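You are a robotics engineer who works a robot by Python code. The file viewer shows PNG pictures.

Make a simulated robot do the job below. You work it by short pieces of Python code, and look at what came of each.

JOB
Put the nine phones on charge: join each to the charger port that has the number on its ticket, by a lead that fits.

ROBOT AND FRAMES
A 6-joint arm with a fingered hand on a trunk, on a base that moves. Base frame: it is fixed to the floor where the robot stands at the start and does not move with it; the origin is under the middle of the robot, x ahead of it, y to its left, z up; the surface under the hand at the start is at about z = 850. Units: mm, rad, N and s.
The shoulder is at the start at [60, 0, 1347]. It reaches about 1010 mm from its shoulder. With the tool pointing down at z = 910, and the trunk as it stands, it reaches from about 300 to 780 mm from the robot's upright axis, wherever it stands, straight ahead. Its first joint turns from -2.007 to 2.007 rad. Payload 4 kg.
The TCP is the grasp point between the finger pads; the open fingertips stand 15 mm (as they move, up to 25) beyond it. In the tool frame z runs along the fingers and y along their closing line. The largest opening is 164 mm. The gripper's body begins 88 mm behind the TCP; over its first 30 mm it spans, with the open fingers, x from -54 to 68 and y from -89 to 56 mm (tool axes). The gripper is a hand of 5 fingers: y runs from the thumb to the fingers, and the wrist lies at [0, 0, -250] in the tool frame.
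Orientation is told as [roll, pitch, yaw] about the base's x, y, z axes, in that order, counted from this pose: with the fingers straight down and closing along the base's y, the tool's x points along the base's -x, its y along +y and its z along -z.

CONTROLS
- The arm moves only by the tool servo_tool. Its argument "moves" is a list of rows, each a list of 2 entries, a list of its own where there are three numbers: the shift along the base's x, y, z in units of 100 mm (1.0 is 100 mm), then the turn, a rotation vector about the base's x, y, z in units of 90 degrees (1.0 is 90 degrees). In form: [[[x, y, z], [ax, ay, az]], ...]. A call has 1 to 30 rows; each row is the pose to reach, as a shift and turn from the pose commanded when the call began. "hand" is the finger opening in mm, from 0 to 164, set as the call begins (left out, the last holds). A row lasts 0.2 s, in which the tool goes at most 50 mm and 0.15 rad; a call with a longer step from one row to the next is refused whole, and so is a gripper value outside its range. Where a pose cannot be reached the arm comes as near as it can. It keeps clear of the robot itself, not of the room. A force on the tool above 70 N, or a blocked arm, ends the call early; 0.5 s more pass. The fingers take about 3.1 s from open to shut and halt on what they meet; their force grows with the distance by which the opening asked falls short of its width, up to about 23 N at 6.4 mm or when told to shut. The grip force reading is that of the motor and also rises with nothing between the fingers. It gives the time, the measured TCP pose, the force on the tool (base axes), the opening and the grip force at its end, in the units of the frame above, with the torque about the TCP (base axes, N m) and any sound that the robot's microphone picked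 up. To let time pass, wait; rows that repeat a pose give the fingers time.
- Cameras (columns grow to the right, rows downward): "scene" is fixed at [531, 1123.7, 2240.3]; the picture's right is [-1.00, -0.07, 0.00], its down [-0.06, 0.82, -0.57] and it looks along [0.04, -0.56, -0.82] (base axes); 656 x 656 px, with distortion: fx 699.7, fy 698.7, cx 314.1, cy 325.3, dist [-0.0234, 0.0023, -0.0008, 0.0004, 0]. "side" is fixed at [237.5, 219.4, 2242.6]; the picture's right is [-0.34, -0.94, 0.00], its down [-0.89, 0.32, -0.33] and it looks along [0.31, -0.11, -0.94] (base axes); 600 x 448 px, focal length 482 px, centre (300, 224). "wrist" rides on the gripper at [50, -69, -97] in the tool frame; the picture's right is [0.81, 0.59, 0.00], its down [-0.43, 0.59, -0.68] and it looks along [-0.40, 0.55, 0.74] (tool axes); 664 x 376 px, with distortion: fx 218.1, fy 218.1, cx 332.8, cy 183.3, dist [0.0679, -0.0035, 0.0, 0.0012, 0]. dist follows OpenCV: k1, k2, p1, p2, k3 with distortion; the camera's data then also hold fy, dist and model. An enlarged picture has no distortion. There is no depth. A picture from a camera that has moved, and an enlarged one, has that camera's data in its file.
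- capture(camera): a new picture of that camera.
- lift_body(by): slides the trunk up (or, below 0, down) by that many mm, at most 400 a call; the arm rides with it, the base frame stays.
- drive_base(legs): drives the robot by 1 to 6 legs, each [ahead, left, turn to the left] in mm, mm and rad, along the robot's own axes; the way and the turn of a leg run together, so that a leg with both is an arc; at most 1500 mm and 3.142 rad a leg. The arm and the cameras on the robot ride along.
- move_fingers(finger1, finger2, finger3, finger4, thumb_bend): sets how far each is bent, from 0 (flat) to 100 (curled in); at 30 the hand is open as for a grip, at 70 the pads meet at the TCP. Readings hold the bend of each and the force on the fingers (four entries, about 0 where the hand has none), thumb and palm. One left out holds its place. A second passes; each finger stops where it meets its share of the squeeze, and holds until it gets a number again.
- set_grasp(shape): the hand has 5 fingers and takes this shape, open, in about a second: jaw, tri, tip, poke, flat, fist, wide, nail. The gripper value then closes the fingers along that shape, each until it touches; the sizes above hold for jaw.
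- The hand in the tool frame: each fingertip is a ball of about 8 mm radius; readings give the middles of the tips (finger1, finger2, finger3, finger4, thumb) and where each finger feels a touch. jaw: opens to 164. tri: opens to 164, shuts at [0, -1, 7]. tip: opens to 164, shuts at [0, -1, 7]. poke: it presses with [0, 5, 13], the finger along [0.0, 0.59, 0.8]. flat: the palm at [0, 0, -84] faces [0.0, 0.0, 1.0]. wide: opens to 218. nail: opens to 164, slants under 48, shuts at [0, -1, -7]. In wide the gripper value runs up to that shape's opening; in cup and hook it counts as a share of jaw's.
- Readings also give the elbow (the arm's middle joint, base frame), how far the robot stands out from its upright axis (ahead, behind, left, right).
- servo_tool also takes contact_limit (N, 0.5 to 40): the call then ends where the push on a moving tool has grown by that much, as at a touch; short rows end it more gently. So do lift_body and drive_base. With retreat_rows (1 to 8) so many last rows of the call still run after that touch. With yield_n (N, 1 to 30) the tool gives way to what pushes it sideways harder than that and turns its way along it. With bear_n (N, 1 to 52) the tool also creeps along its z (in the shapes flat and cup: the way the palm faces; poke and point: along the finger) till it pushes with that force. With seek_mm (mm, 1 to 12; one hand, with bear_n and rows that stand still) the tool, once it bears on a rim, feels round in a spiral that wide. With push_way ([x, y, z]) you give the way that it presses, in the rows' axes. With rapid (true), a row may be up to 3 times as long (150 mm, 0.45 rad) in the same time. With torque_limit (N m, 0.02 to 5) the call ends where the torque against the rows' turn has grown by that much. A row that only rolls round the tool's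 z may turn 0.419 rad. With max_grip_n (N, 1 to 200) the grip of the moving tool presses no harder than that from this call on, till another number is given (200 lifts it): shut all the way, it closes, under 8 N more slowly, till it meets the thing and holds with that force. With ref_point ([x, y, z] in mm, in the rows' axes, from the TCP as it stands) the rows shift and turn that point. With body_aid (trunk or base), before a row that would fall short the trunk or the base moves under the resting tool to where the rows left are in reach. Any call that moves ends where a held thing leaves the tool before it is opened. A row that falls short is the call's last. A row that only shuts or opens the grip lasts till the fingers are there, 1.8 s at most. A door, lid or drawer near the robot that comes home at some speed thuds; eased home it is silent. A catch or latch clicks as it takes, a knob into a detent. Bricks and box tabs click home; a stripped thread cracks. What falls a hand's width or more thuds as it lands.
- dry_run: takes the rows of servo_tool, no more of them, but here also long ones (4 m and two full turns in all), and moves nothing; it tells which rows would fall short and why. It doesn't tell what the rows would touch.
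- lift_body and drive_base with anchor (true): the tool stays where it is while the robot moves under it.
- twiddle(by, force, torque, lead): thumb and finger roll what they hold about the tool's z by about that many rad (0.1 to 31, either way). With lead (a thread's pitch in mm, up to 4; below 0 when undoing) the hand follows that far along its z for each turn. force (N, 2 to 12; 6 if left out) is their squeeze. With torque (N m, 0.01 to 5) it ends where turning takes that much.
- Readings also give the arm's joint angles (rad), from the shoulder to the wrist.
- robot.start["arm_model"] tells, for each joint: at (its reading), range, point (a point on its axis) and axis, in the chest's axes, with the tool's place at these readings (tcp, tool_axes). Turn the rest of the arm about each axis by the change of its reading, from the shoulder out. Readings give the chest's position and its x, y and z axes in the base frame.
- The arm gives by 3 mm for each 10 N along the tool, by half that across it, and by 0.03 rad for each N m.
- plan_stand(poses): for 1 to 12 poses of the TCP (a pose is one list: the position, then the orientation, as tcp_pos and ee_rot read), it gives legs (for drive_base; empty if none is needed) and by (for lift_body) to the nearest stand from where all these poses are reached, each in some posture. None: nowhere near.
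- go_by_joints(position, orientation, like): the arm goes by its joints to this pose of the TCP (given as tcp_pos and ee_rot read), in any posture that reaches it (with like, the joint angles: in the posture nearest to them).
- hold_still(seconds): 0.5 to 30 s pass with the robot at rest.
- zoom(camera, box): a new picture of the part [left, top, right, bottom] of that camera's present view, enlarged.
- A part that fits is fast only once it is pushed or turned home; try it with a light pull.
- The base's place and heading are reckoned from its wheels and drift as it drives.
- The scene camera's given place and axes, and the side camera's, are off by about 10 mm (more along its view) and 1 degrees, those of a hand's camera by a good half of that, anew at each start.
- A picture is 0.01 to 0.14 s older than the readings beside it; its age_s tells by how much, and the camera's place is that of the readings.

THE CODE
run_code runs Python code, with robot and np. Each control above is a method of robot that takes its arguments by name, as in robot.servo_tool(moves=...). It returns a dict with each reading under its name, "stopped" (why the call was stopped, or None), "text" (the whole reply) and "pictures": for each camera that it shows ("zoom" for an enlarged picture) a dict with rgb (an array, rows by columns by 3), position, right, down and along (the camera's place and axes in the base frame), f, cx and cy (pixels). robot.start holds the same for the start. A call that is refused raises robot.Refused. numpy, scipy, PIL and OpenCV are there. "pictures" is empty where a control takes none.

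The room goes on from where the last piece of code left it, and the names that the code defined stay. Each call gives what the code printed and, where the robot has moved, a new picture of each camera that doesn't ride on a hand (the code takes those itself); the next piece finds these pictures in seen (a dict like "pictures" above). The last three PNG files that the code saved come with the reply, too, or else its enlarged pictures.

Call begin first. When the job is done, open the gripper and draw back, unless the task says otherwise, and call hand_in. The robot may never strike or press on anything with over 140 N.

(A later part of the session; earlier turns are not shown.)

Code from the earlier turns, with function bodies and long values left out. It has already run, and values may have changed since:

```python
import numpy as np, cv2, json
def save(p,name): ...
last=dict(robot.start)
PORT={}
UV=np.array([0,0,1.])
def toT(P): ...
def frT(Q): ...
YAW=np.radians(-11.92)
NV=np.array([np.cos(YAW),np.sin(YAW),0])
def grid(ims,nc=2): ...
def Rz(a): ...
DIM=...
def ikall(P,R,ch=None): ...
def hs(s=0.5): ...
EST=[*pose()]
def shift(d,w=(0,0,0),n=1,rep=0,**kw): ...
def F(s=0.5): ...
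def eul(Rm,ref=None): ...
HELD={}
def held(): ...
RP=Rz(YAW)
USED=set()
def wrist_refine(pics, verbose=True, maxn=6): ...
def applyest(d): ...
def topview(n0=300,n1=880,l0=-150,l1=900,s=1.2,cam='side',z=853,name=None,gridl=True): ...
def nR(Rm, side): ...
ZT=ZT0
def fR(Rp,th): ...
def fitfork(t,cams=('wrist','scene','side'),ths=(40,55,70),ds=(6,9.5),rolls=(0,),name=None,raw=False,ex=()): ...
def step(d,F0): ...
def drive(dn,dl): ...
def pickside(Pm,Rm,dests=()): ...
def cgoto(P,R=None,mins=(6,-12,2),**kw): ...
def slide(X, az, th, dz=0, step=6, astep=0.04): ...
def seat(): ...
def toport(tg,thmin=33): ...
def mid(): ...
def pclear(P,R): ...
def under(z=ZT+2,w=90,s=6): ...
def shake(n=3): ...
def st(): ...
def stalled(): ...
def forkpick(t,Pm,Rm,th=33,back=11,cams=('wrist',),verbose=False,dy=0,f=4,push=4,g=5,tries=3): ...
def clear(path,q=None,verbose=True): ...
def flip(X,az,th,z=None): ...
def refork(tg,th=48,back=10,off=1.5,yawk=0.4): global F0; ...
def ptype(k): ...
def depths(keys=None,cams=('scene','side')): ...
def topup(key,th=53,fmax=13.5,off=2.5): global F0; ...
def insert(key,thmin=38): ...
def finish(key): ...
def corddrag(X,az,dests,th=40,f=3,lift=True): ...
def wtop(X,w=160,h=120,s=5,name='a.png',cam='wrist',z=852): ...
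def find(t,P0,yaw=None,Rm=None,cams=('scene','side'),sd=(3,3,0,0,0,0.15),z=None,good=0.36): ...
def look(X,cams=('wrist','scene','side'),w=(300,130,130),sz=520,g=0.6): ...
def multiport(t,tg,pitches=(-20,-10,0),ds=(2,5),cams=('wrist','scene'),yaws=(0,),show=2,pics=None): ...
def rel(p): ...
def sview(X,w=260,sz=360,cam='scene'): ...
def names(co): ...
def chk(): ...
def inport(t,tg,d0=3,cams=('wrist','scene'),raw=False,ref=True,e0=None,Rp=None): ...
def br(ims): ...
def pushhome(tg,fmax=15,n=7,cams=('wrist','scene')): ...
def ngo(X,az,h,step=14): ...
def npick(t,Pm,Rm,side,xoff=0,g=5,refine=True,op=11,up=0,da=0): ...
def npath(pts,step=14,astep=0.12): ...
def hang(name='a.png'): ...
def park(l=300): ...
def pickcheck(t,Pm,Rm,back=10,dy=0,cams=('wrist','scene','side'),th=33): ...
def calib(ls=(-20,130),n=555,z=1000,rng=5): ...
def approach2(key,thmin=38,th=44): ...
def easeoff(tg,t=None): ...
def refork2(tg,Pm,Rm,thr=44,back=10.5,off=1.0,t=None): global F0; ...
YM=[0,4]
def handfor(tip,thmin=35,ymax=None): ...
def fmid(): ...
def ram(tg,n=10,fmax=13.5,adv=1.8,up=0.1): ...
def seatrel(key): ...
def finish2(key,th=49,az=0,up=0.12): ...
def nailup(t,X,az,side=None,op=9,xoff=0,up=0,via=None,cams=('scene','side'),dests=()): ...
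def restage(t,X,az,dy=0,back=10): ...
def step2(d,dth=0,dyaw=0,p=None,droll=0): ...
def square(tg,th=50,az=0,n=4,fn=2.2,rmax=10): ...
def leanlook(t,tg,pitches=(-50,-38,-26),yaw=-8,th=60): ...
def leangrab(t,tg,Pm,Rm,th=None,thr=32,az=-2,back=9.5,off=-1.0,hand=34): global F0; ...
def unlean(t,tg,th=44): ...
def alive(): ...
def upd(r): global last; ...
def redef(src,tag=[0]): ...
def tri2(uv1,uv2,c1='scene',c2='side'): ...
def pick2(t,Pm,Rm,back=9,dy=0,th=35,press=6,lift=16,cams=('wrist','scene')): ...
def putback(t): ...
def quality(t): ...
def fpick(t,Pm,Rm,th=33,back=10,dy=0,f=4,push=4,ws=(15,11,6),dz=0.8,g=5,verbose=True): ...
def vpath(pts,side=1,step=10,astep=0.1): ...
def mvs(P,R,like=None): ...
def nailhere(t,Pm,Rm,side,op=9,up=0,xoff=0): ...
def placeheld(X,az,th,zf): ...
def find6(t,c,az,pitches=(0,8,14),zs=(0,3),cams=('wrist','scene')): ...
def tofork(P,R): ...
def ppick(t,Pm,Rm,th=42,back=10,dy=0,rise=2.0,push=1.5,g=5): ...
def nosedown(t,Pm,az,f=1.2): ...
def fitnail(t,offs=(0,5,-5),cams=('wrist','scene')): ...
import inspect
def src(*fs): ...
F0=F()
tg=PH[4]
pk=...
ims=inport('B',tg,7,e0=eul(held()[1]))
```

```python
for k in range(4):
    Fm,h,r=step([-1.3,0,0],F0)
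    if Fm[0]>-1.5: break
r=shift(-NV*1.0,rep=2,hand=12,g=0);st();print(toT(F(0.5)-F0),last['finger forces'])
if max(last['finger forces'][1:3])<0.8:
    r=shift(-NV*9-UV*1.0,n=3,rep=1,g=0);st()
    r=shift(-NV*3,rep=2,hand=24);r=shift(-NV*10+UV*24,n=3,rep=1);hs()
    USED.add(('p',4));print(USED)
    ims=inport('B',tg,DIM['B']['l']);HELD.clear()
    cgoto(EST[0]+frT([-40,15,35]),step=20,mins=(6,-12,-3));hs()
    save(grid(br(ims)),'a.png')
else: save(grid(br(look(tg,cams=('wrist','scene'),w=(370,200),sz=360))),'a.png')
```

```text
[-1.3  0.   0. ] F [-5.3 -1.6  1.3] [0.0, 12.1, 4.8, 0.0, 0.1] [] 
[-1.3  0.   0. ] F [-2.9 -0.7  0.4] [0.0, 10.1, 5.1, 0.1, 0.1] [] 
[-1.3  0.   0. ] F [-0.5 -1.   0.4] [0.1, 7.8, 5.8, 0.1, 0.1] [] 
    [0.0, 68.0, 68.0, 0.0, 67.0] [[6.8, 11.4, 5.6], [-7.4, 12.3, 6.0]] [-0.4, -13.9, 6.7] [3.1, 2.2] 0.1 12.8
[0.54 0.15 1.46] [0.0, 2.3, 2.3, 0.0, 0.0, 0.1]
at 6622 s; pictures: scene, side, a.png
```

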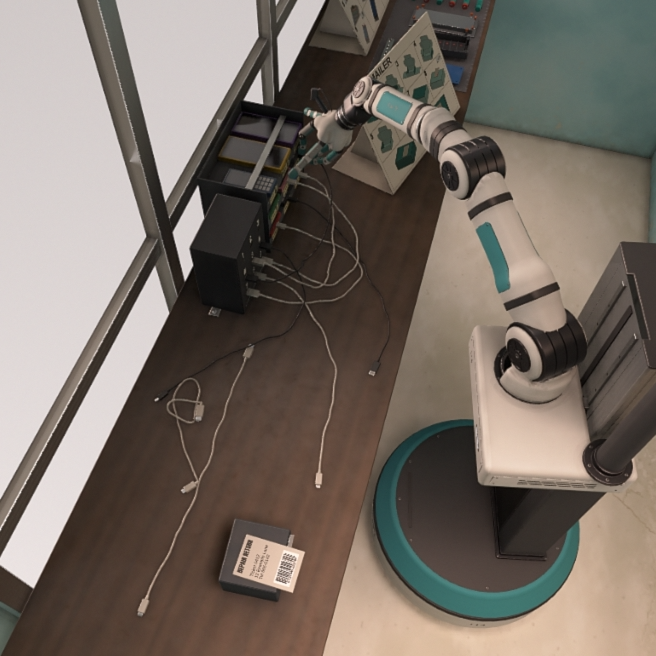

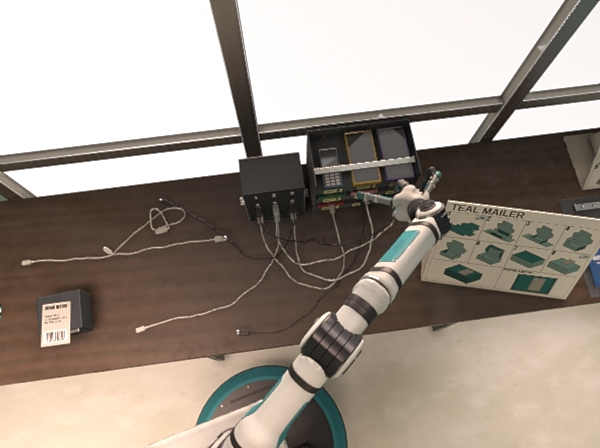

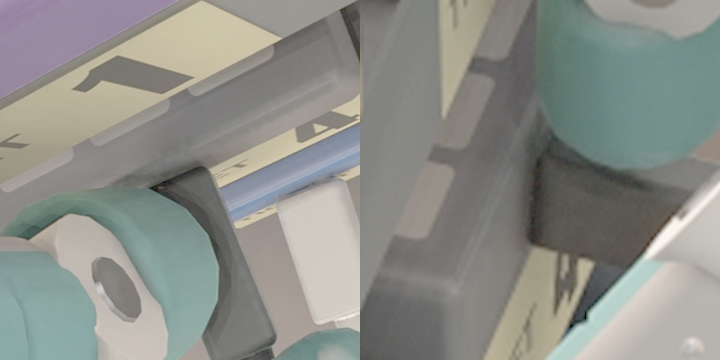

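```python
r=shift(UV*3.0,n=2,rep=2,hand=18,g=0);hs();st();print(toT(F(0.5)-F0),last['finger forces'])
if max(last['finger forces'][1:3])<0.8:
    r=shift(-NV*8+UV*5,n=3,rep=1,g=0);st()
    r=shift(-NV*10+UV*20,n=3,rep=1,hand=24);hs()
    USED.add(('p',4));print(USED)
    ims=inport('B',tg,DIM['B']['l']);HELD.clear()
    cgoto(EST[0]+frT([-40,15,35]),step=20,mins=(6,-12,-3));hs()
    save(grid(br(ims)),'a.png');topview(300,760,-150,500,s=1.5,cam='side',name='b.png')
else: save(grid(br(look(tg,cams=('wrist','scene'),w=(370,200),sz=360))),'a.png')
```

```text
[0.0, 66.0, 65.0, 0.0, 66.0] [[10.6, 13.4, 5.7], [-10.2, 13.7, 7.2]] [-0.9, -16.8, 7.0] [0.1, 0.0] 0.0 17.8
[-0.31 -0.08  0.11] [0.0, 0.1, 0.0, 0.0, 0.0, 0.0]
    [0.0, 66.0, 65.0, 0.0, 66.0] [[10.6, 13.4, 5.7], [-10.2, 13.7, 7.2]] [-0.9, -16.8, 7.0] [0.0, 0.0] 0.0 17.8
{('c', 6), ('c', 9), ('p', 9), ('p', 5), ('c', 8), ('p', 2), ('c', 5), ('c', 4), ('p', 4), ('c', 7), ('p', 7)}
  in port: tip [10.  -0.1 -0.4] rpy [13.8 -1.3  0.1] [0.32, np.float64(0.3), 0.32] rear [ 0.7  9.4 53.7]
at 6628 s; pictures: scene, side, a.png, b.png
```

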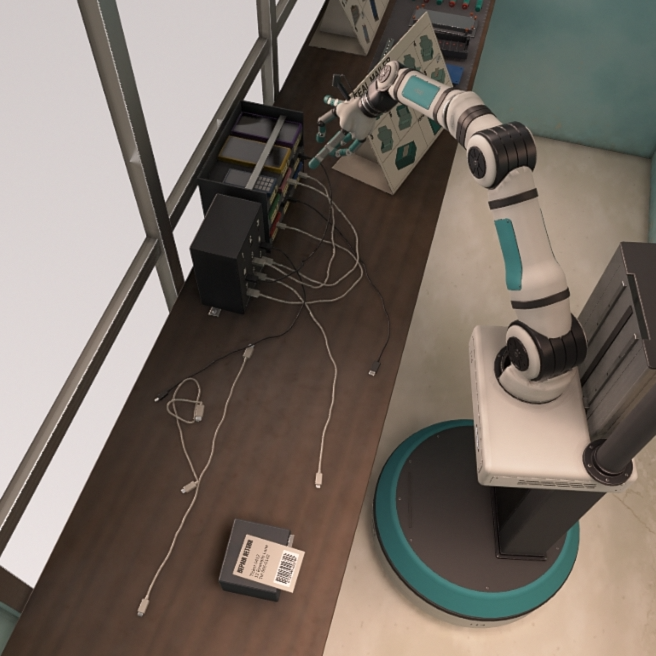

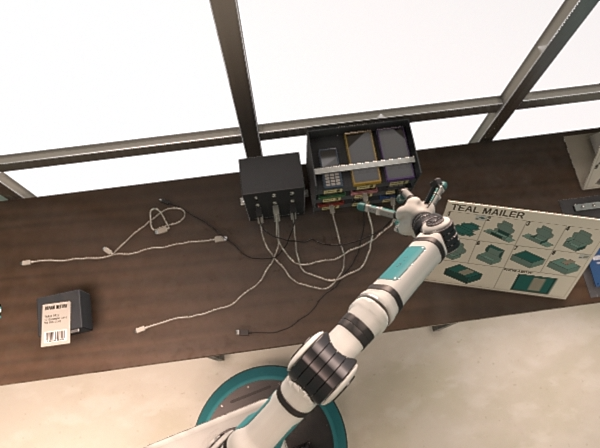

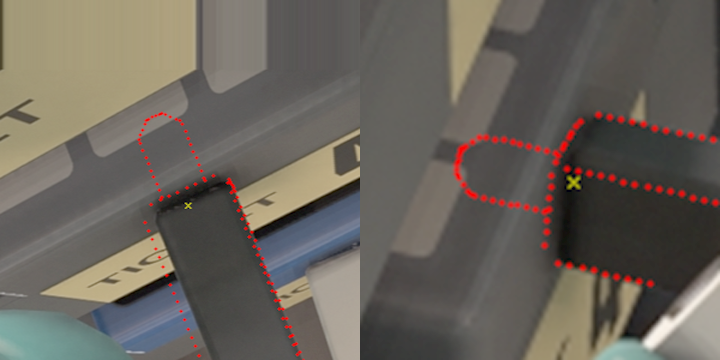

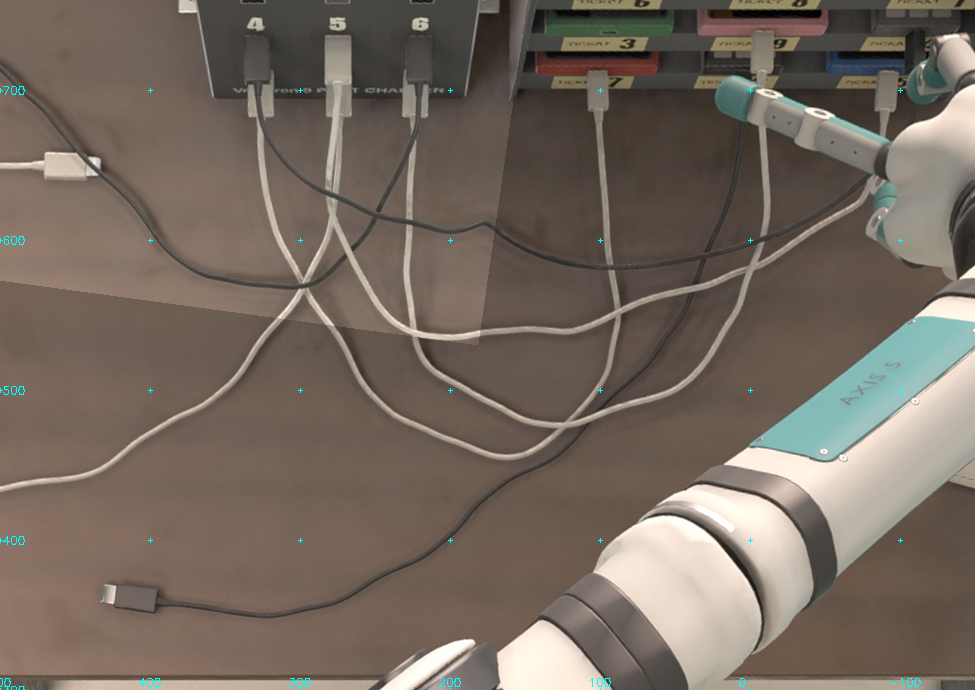

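```python
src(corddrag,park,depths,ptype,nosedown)
print(DIM)
cgoto(frT([540,0,1080]),fR(RP,50),step=20);cgoto(frT([520,-20,1120]),fR(RP,55),step=20);hs()
topview(300,720,50,500,s=2.0,cam='scene',name='a.png')
```

```text
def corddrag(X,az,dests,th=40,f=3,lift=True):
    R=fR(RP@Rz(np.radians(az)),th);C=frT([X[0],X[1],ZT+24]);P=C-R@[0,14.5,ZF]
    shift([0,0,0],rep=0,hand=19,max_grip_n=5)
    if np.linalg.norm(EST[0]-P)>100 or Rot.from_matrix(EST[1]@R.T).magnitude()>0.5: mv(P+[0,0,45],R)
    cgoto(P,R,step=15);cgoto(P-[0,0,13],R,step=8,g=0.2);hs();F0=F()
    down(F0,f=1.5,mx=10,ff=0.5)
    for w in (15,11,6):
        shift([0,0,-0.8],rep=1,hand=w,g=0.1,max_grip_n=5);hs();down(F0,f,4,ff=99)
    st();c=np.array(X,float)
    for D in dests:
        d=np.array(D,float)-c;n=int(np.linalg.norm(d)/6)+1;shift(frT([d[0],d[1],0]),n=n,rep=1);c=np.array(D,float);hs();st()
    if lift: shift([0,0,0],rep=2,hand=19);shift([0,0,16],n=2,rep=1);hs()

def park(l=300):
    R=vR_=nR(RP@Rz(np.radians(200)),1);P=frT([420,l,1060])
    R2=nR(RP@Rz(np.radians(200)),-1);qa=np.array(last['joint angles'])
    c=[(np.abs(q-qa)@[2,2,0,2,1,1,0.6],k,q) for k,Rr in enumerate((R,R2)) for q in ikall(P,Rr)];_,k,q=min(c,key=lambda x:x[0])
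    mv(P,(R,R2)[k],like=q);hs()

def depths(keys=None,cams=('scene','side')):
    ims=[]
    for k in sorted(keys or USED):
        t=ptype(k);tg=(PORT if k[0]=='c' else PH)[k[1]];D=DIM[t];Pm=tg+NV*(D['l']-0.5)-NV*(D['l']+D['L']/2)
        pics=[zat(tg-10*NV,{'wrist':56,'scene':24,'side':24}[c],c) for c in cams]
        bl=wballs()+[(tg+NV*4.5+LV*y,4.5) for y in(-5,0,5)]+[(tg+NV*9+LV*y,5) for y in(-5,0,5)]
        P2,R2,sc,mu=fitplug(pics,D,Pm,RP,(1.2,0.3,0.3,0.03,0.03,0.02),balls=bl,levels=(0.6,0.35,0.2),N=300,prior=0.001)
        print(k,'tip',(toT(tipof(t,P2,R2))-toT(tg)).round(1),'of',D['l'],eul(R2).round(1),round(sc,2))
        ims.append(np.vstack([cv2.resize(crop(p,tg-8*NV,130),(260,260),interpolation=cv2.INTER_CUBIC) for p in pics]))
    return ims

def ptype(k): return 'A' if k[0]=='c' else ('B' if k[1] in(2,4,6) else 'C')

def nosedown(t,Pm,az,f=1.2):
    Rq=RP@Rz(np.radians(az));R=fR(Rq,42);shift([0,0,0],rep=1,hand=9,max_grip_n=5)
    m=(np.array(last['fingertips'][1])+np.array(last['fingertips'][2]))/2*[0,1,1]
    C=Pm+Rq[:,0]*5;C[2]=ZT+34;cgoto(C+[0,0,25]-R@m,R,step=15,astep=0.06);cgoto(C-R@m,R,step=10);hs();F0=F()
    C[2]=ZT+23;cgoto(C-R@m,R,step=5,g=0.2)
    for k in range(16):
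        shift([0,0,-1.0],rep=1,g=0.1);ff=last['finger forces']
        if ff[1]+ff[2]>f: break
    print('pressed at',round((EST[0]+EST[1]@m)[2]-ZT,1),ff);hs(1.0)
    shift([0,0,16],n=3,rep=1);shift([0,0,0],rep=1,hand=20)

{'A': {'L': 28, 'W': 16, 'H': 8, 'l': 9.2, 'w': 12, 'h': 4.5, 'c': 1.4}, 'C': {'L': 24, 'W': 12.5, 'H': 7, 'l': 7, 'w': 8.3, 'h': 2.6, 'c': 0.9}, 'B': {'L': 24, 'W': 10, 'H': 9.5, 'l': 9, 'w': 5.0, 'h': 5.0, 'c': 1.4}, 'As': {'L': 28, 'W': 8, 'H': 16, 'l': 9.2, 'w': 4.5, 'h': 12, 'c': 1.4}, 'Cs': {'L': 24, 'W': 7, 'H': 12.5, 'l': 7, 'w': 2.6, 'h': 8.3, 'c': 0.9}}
at 6631 s; pictures: scene, side, a.png
```

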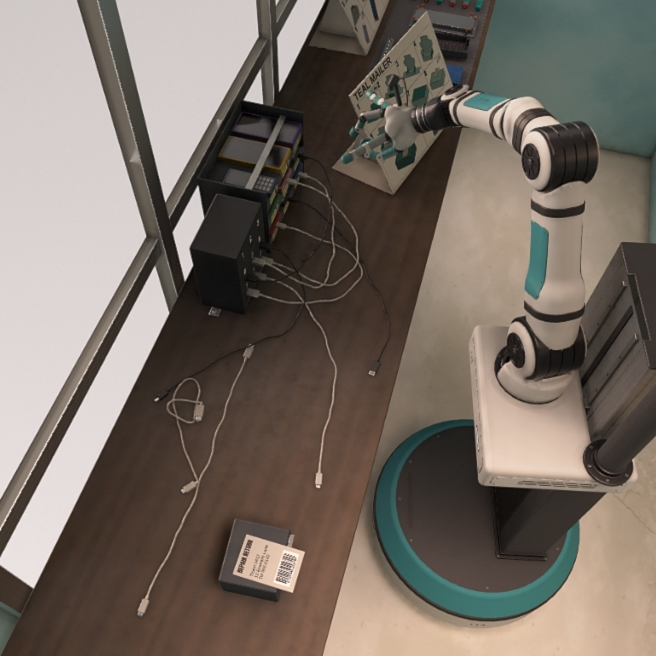

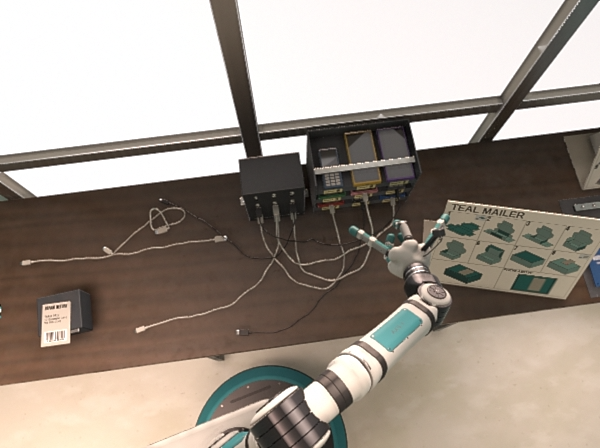

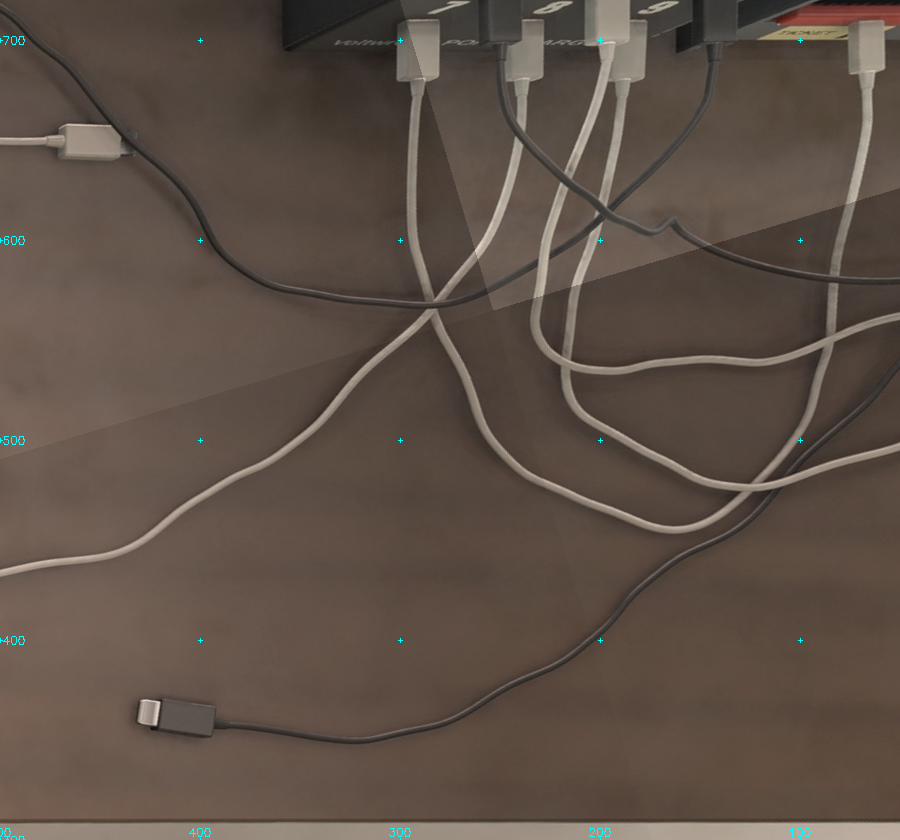

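```python
cgoto(frT([520,60,1100]),fR(RP,52),step=20)
drive(0,135);print(toT(np.r_[last['robot x, y, heading'][:2],0]))
calib(ls=(300,170),n=560,z=1050)
Pm,Rm,ims=find('A',frT([362,406,854]),yaw=YAW+np.radians(84),cams=('scene','side'),sd=(3,3,0,0,0,0.1))
print(pickside(Pm,Rm,[((420,330),50),((490,370),25)]))
for side in(1,-1): print(side,[q.round(2) for q in ikall(Pm,nR(Rm,side))])
save(grid(ims),'a.png')
```

```text
None [102.9, 542.4, 0.034] [ 522.98  194.05 1098.51] []
[-11.35 551.96   0.  ]
[('c', 1)]
[('c', 3), ('p', 3), ('c', 2)]
4 odo [-0.95 -1.07  1.27] 0.0 mrad rms 1.08
find A [360.69 408.85 854.  ] [ 0.   0.  80.9] 0.41 6
(np.float64(5.926736378588049), 1, array([ 0.69,  0.14,  0.  ,  2.41, -0.  ,  0.59, -0.3 ]))
1 [array([ 0.69,  0.31,  0.  ,  2.41, -0.  ,  0.42, -0.3 ])]
-1 [array([ 0.69,  0.31,  0.  ,  2.41, -0.  ,  0.42,  2.84])]
at 6639 s; pictures: scene, side, a.png
```

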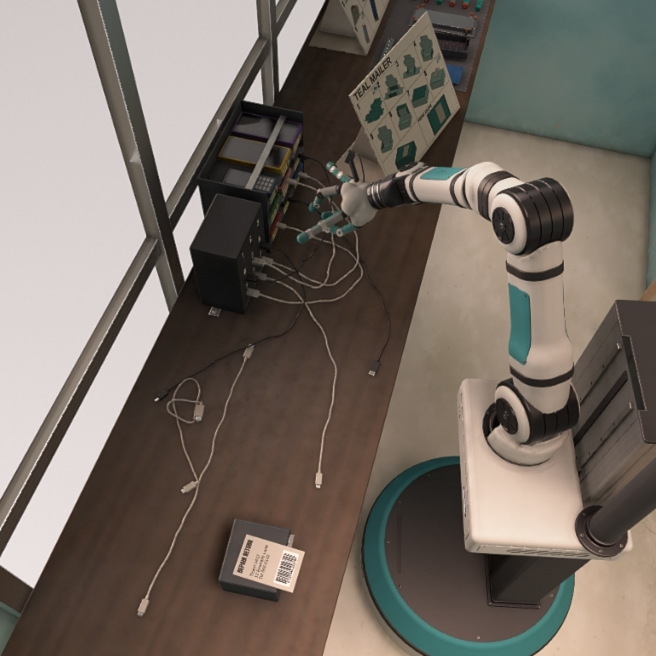

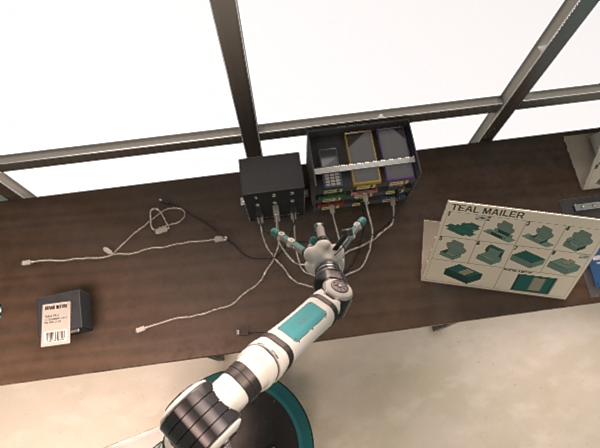

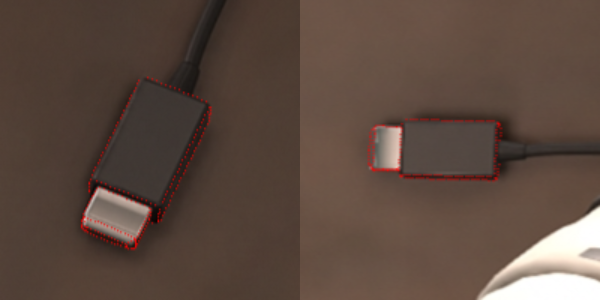

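```python
cgoto(frT([480,250,1080]),step=20)
ok=nailup('A',(360.7,408.8),81,side=1,via=(420,380,1020));print(ok)
if ok:
    npath([((400,395),65,30),((445,365),35,28),((470,355),15,26)],step=9)
    topview(300,620,80,480,s=2.0,cam='scene',name='b.png')
```

```text
find A [361.77 408.8  854.  ] [ 0.   0.  84.1] 0.37 2
find A [359.31 408.16 854.  ] [ 0.   0.  81.4] 0.41 2
down [361.1 408.  849.1] [0.0, 1.5, 1.5, 0.1, 1.8, 0.0]
held 16.5 [0.0, 1.9, 2.1, 0.0, 3.9, 0.0] None
[ 0.7   0.26  0.    2.41 -0.    0.48 -0.31]
True
npath [470. 355. 875.] [0.69 0.48 0.   2.03 0.   0.64 0.84] 16.2 [0.0, 2.0, 2.1, 0.0, 4.1] None
at 6670 s; pictures: scene, side, a.png, b.png
```

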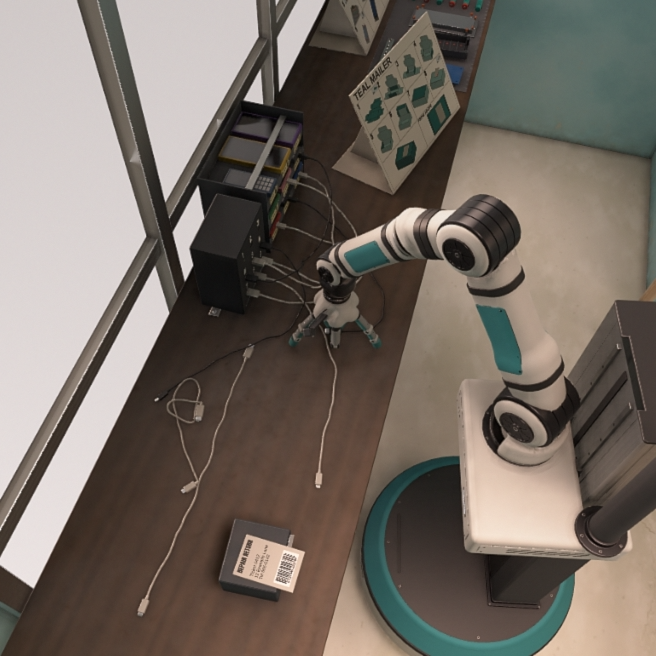

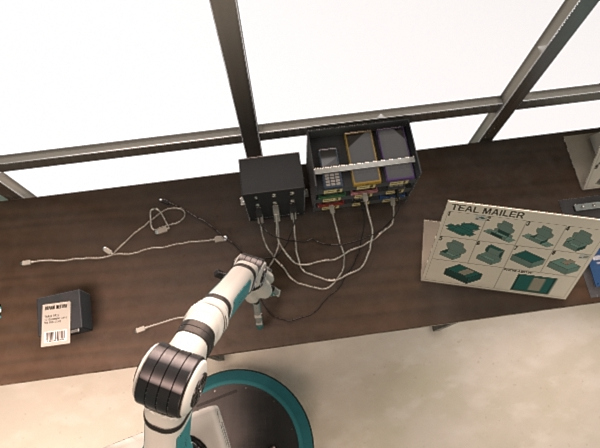

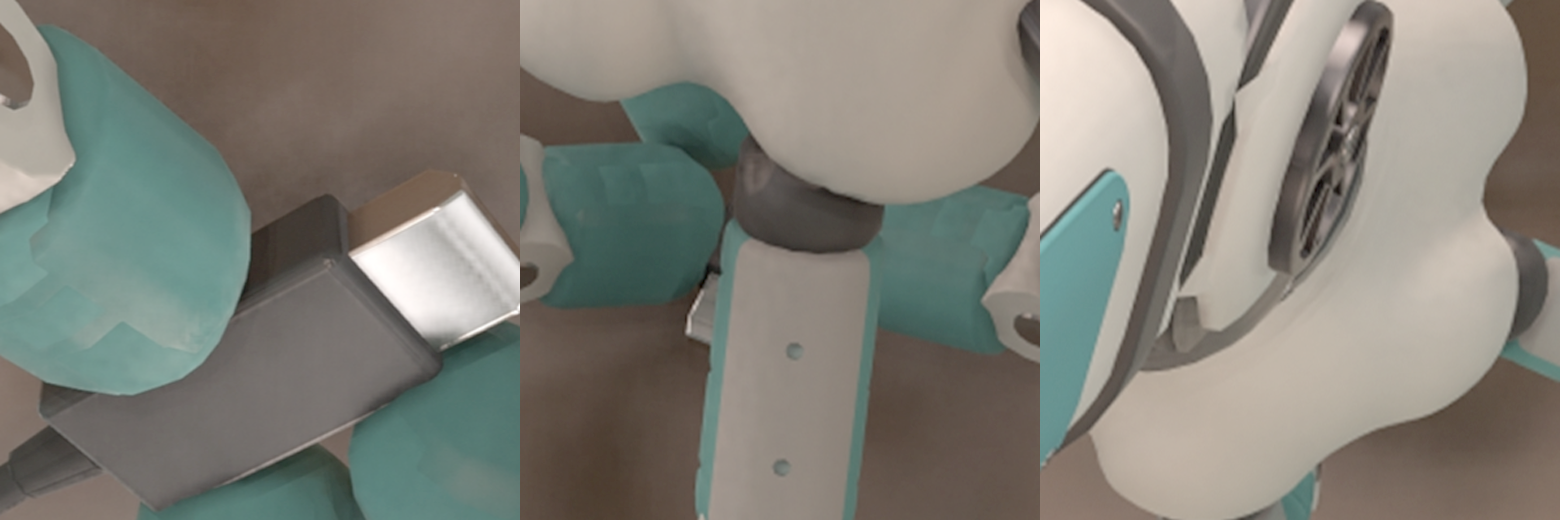

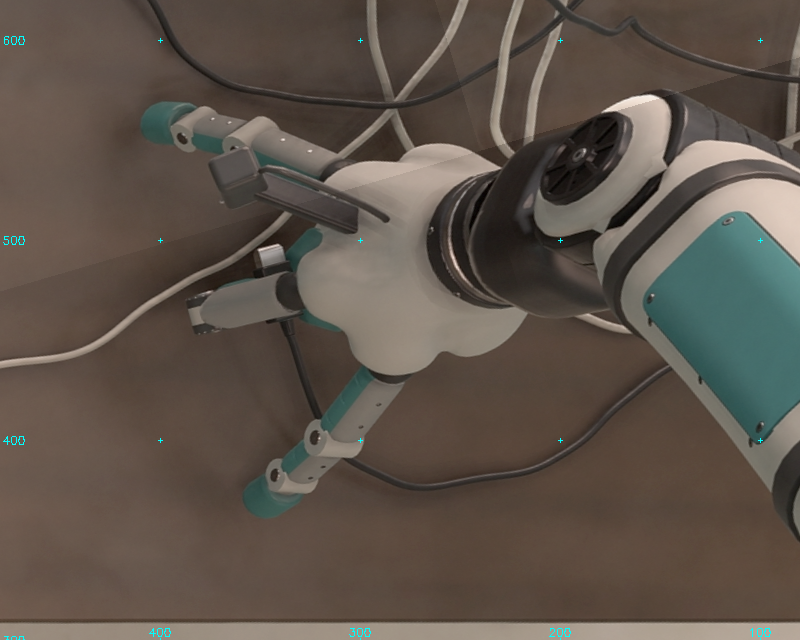

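```python
im=wtop((490,368),w=140,h=100,s=6,name='a.png');print(toT(held()[0]),eul(held()[1]))
```

```text
[469.72 356.68 879.95] [-0.01  0.1  14.94]
at 6670 s; pictures: a.png
```

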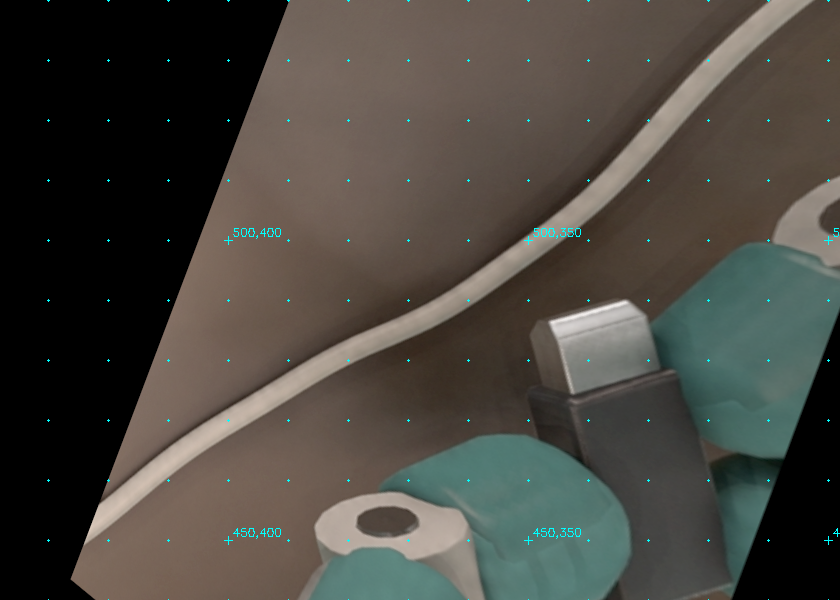

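```python
Pm,Rm=restage('A',(490.2,368.3),25)
P6,R6,ims=find6('A',Pm+[0,0,2],eul(Rm)[2]);save(grid(br(ims)),'a.png')
```

```text
[ 0.94  0.26  0.    2.26 -2.12 -0.62 -2.  ]
find A [490.48 370.33 854.  ] [ 0.   0.  29.1] 0.49 2
find6 [490.5 368.8 858.4] [ 2.4  0.2 29.5] 0.36 [0.38, 0.37, 0.37, 0.37, 0.36, 0.36] neck end z 8.5
at 6692 s; pictures: scene, side, b.png, a.png
```

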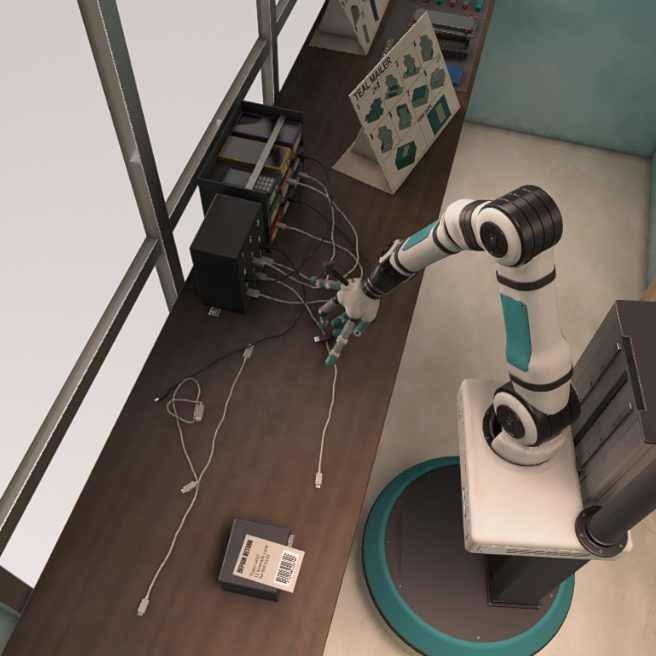

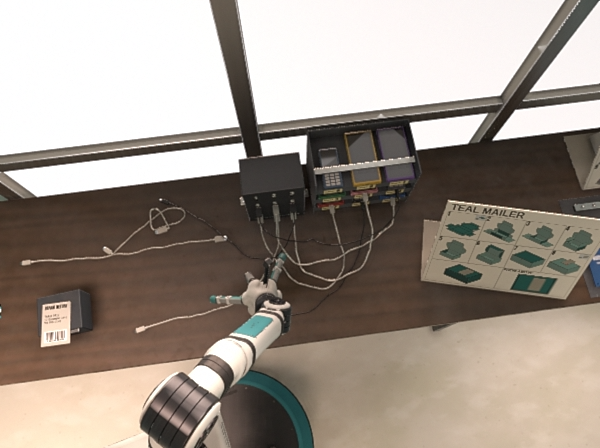

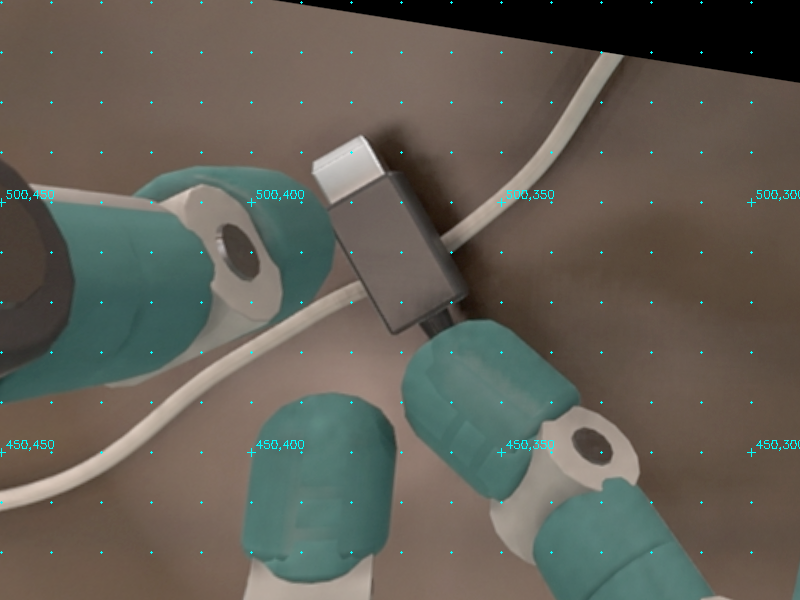

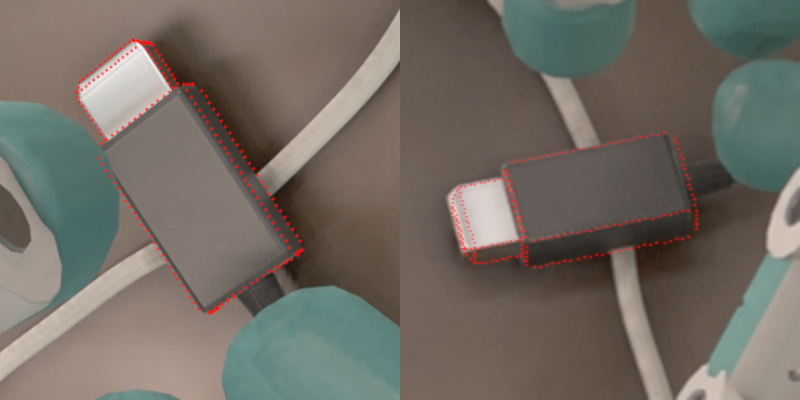

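```python
s_=inspect.getsource(fpick).replace('def fpick(t,Pm,Rm,','def fpickz(t,Pm,Rm,z,').replace("sd=(2.5,2,0,0,0,0.08),good=0.3)","sd=(2.5,2,0,0,0,0.08),good=0.3,z=z)")
redef(s_)
ok,ims=fpickz('A',P6,RP@Rz(np.radians(29.5)),ZT+7.8,th=35,back=10,f=4,push=2);print(ok)
save(grid(br(ims)),'a.png')
```

```text
find A [490.39 368.43 857.8 ] [ 0.  0. 29.] 0.44 2
b [68.0, 68.0, 66.0] f [0.6, 0.8, 0.0] tips [[-20.4, -9.3, 3.1], [-20.9, 8.8, 3.3], [-2.6, -0.4, 16.9]] touch [[-17.6, -2.2, 2.4], [-18.2, 2.5, 3.6], None] F [-0.1  0.2 -0. ]
      w 18.3 5.1
b [68.0, 68.0, 66.0] f [0.5, 0.8, 0.1] tips [[-20.3, -9.4, 2.8], [-19.6, 8.4, 4.4], [-2.5, -0.4, 16.6]] touch [[-18.1, -2.4, 2.6], [-16.9, 2.0, 3.7], None] F [-0.2 -0.2 -0.2]
      w 17.8 4.6
b [68.0, 68.0, 67.0] f [0.7, 0.9, 0.1] tips [[-18.5, -9.2, 3.8], [-19.5, 8.2, 4.1], [-2.4, -0.6, 16.3]] touch [[-17.1, -3.0, 2.4], [-17.3, 1.6, 3.0], None] F [ 0.2  0.1 -0.1]
      w 16.6 5.2
    [19.0, 68.0, 68.0, 23.0, 67.0] [[8.9, 9.2, 5.1], [-8.6, 9.9, 4.4]] [0.2, -11.1, 4.1] [0.7, 0.9] 5.0 16.6
[0.51, 0.5]
held [ 0.2 -7.9 21.5] rear [-0.4  2.5 12.2] theta 42.1 rel rpy [-0.2  0.  -2.7] world [-0.2  7.2 26.5] 0.5
   fingers behind face 10.2, above axis 0.8, side 1.1 [0.7, 0.9]
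False
at 6718 s; pictures: scene, side, a.png
```

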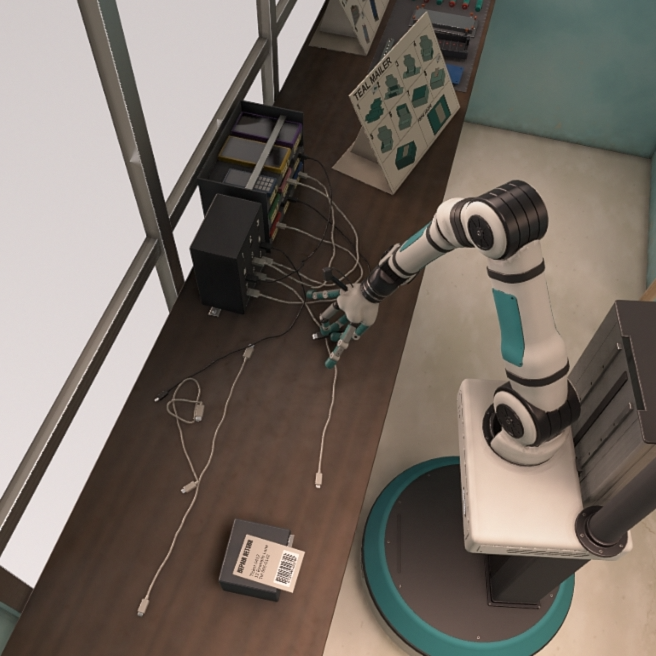

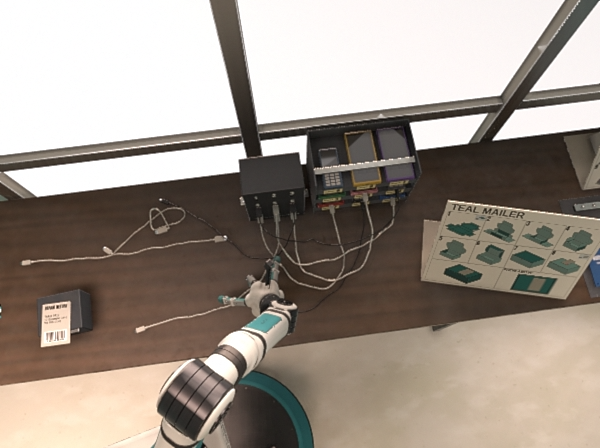

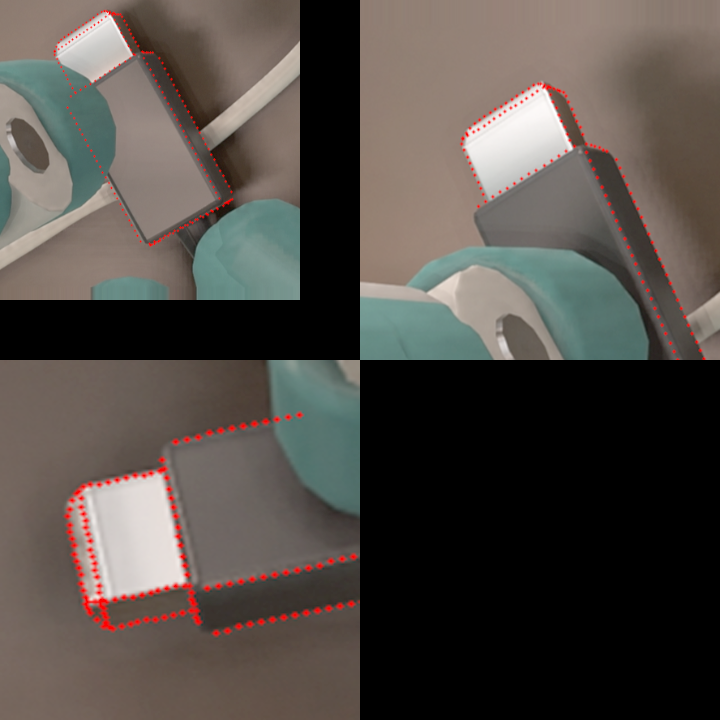

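```python
shift([0,0,0],rep=2,hand=6,max_grip_n=7,g=0);hs();st()
ims=fitfork('A',cams=('wrist','scene'),ths=(36,46),ds=(9.5,));seat()
save(grid(br(ims)),'a.png')
```

```text
[18.0, 70.0, 69.0, 27.0, 68.0] [[9.1, 7.8, 4.5], [-8.6, 8.5, 4.5]] [0.4, -8.6, 2.8] [1.5, 1.6] 6.6 13.3
[0.54, 0.53]
held [  1.1 -10.1  22. ] rear [ 0.1  0.2 12.5] theta 42.9 rel rpy [-0.9  0.  -4.2] world [-1.2  8.  25. ] 0.51
   fingers behind face 11.2, above axis 0.4, side 1.0 [1.5, 1.6]
at 6722 s; pictures: scene, side, a.png
```

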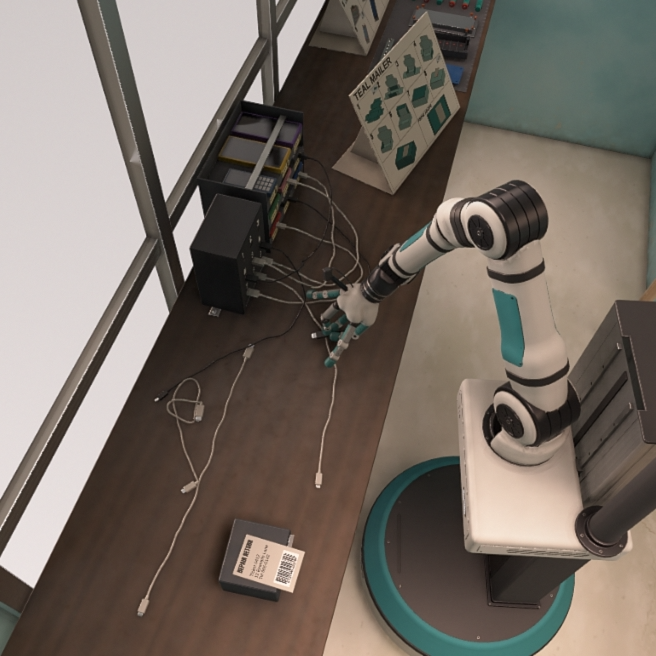

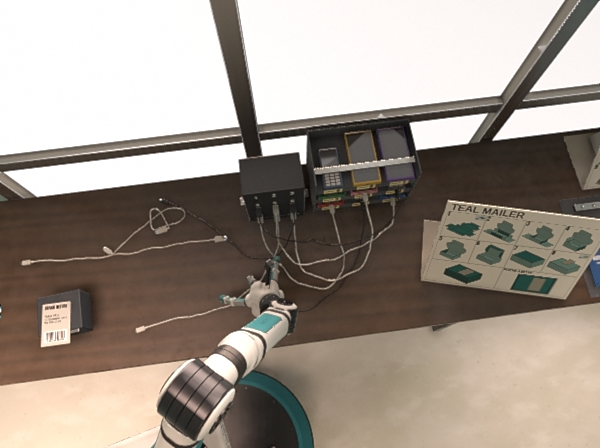

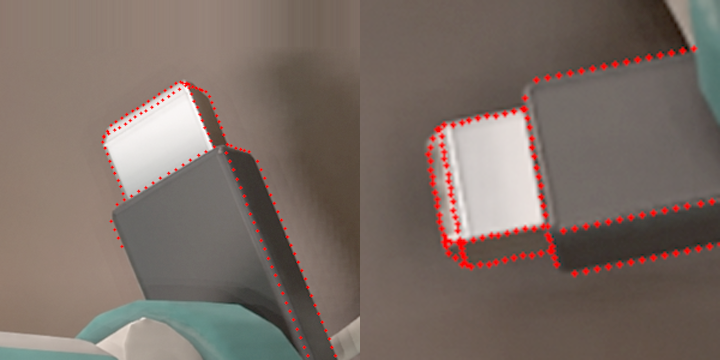

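```python
Fa=F()
slide((490,320),12,44,dz=60,step=7);st();print(toT(F()-Fa))
slide((545,280),0,44,dz=85,step=7);st();print(toT(F()-Fa))
ims=fitfork('A',cams=('wrist','scene'),ths=(36,46),ds=(9.5,));seat()
save(grid(br(ims)),'a.png');topview(380,720,-50,400,s=2.0,cam='scene',name='b.png')
```

```text
slide [490.2 320.2 932. ] [0.1, 1.4, 1.8, 0.1, 0.4]
    [19.0, 70.0, 70.0, 27.0, 68.0] [[8.7, 6.2, 4.3], [-7.8, 6.7, 5.6]] [-0.1, -5.7, 2.9] [1.4, 1.8] 6.9 11.0
[-0.54 -0.2  -0.82]
slide [ 545.   280.1 1017. ] [0.1, 1.4, 1.7, 0.0, 0.4]
    [19.0, 70.0, 70.0, 27.0, 68.0] [[8.7, 6.2, 4.3], [-7.8, 6.7, 5.6]] [-0.1, -5.7, 2.9] [1.4, 1.7] 7.4 11.0
[-0.17 -0.11 -0.3 ]
[0.5, 0.49]
held [ 0.8 -8.8 23.6] rear [-0.2  0.9 13.5] theta 46.3 rel rpy [-0.9  0.  -4. ] world [-1.2  2.3 -4. ] 0.48
   fingers behind face 10.0, above axis 1.8, side 1.3 [1.4, 1.7]
at 6731 s; pictures: scene, side, a.png, b.png
```

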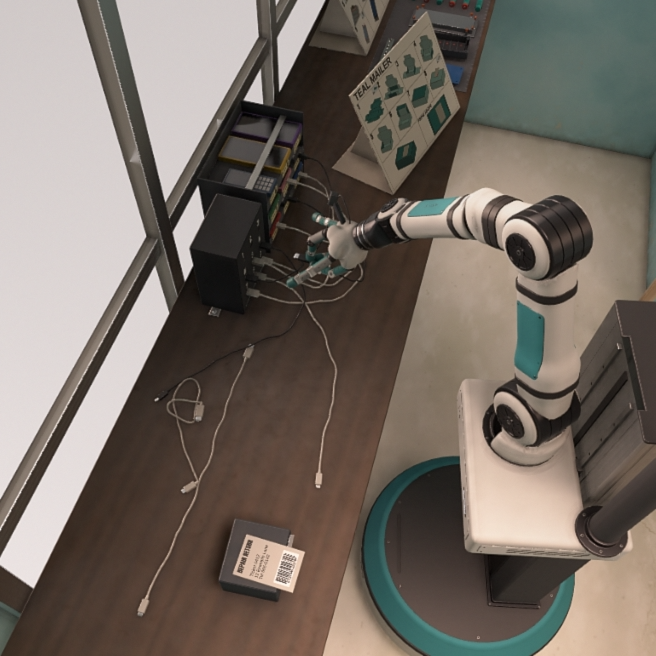

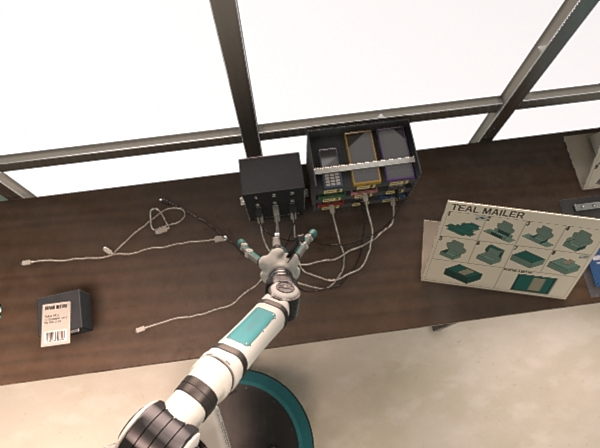

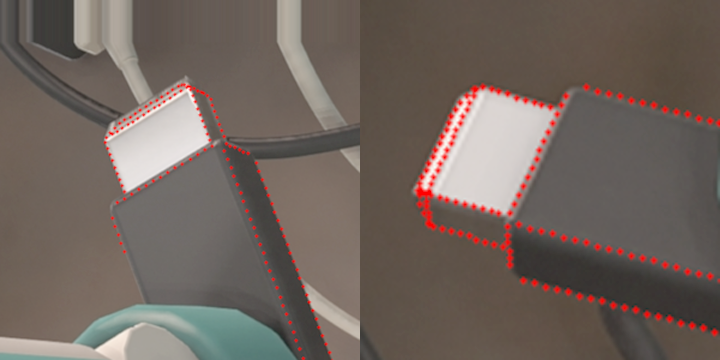

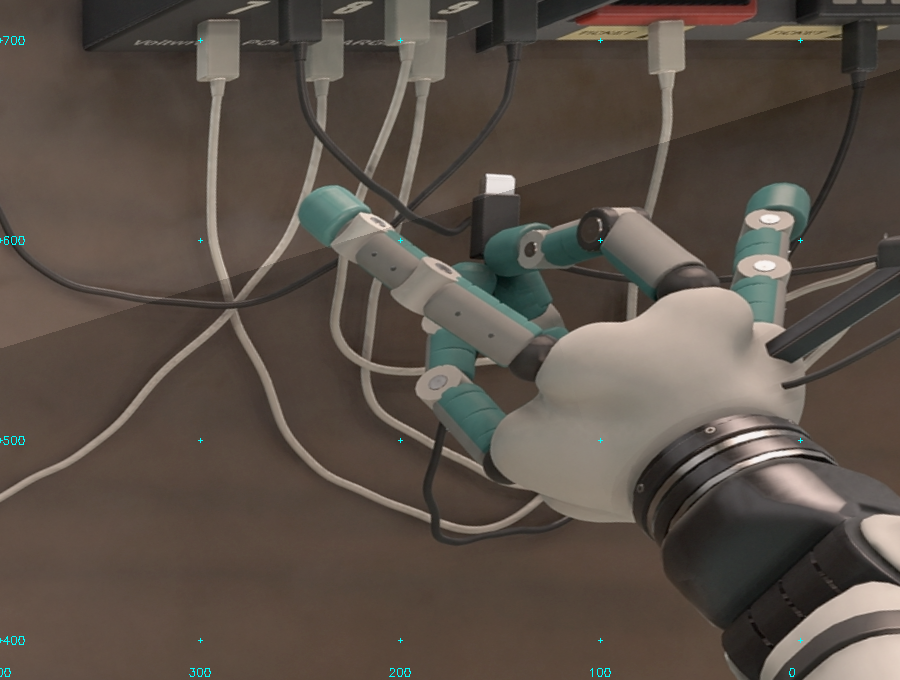

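```python
tg=PORT[2];YM[:]=[-4,5]
slide((612,274),2,45,dz=0,step=7);st();Fm=toT(F(1.0)-Fa);print(Fm)
topview(380,720,-50,400,s=2.0,cam='side',name='b.png')
applyest(wrist_refine(None,True));ims=fitfork('A',cams=('wrist','scene','side'),ths=(40,50),ds=(9.5,));seat()
if np.linalg.norm(Fm)<1.2:
    ok,i2=toport(tg,44);print('entered',ok);st();ims=i2
save(grid(br(ims)),'a.png')
```

```text
slide [ 611.8  273.9 1017.3] [0.1, 1.4, 1.6, 0.0, 0.4]
    [19.0, 70.0, 70.0, 27.0, 68.0] [[8.7, 6.2, 4.3], [-7.8, 6.7, 5.6]] [-0.1, -5.7, 2.9] [1.4, 1.6] 7.1 11.0
[-0.19  0.04 -0.23]
ports [('c', 2), ('c', 1)] corr [-0.07 -0.7   0.64] [ 0.6 -0.7 -0.2] res [ 0.1 -0.1 -0.1  0. ]
[0.52, 0.51]
held [ 1.3 -9.5 22.2] rear [ 0.2  0.2 12.2] theta 45.8 rel rpy [-1.6  0.  -4.8] world [-1.7  0.6 -3. ] 0.5
   fingers behind face 9.5, above axis 0.6, side 1.1 [1.4, 1.6]
tip [-15.33   0.91   0.22] rpy [1.2 0.1 0.8] sc 0.42 held [ 1.2 -9.4 22.9]
held [ 1.2 -9.4 22.9] rear [ 0.2  0.3 12.9] theta 45.9 rel rpy [-0.3  0.  -4.1] world [1.2 0.1 0.8] 0
   fingers behind face 9.9, above axis 1.1, side 1.0 [1.5, 1.6]
tip [-3.85 -0.96 -1.46] rpy [-0.6  0.   0.3] sc 0.37 held [ 1.4 -9.3 23.4]
tip [-3.64  0.27 -0.15] rpy [ 0.2  0.8 -0.3] sc 0.33 held [ 1.2 -9.2 22.7]
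[3.6 0.  0. ] F [-0.6  0.2 -0.5] [0.0, 1.4, 1.8, 0.1, 0.5] [] 
[1.3 0.  0. ] F [-1.7 -0.1  0.2] [0.0, 1.6, 2.0, 0.0, 0.5] [] 
[1.3 0.  0. ] F [-2.9 -0.   0.3] [0.0, 1.8, 2.3, 0.1, 0.5] [] 
  in port: tip [ 1.4  0.5 -0.2] rpy [-1.1  0.2 -1.3] [0.39, 0.39, 0.39, 0.33, 0.33] rear [ 0.2  1.  12.3]
entered True
    [19.0, 70.0, 70.0, 27.0, 68.0] [[8.7, 6.2, 4.3], [-7.8, 6.7, 5.6]] [-0.1, -5.7, 2.9] [1.8, 2.3] 6.5 11.0
at 6743 s; pictures: scene, side, b.png, a.png
```

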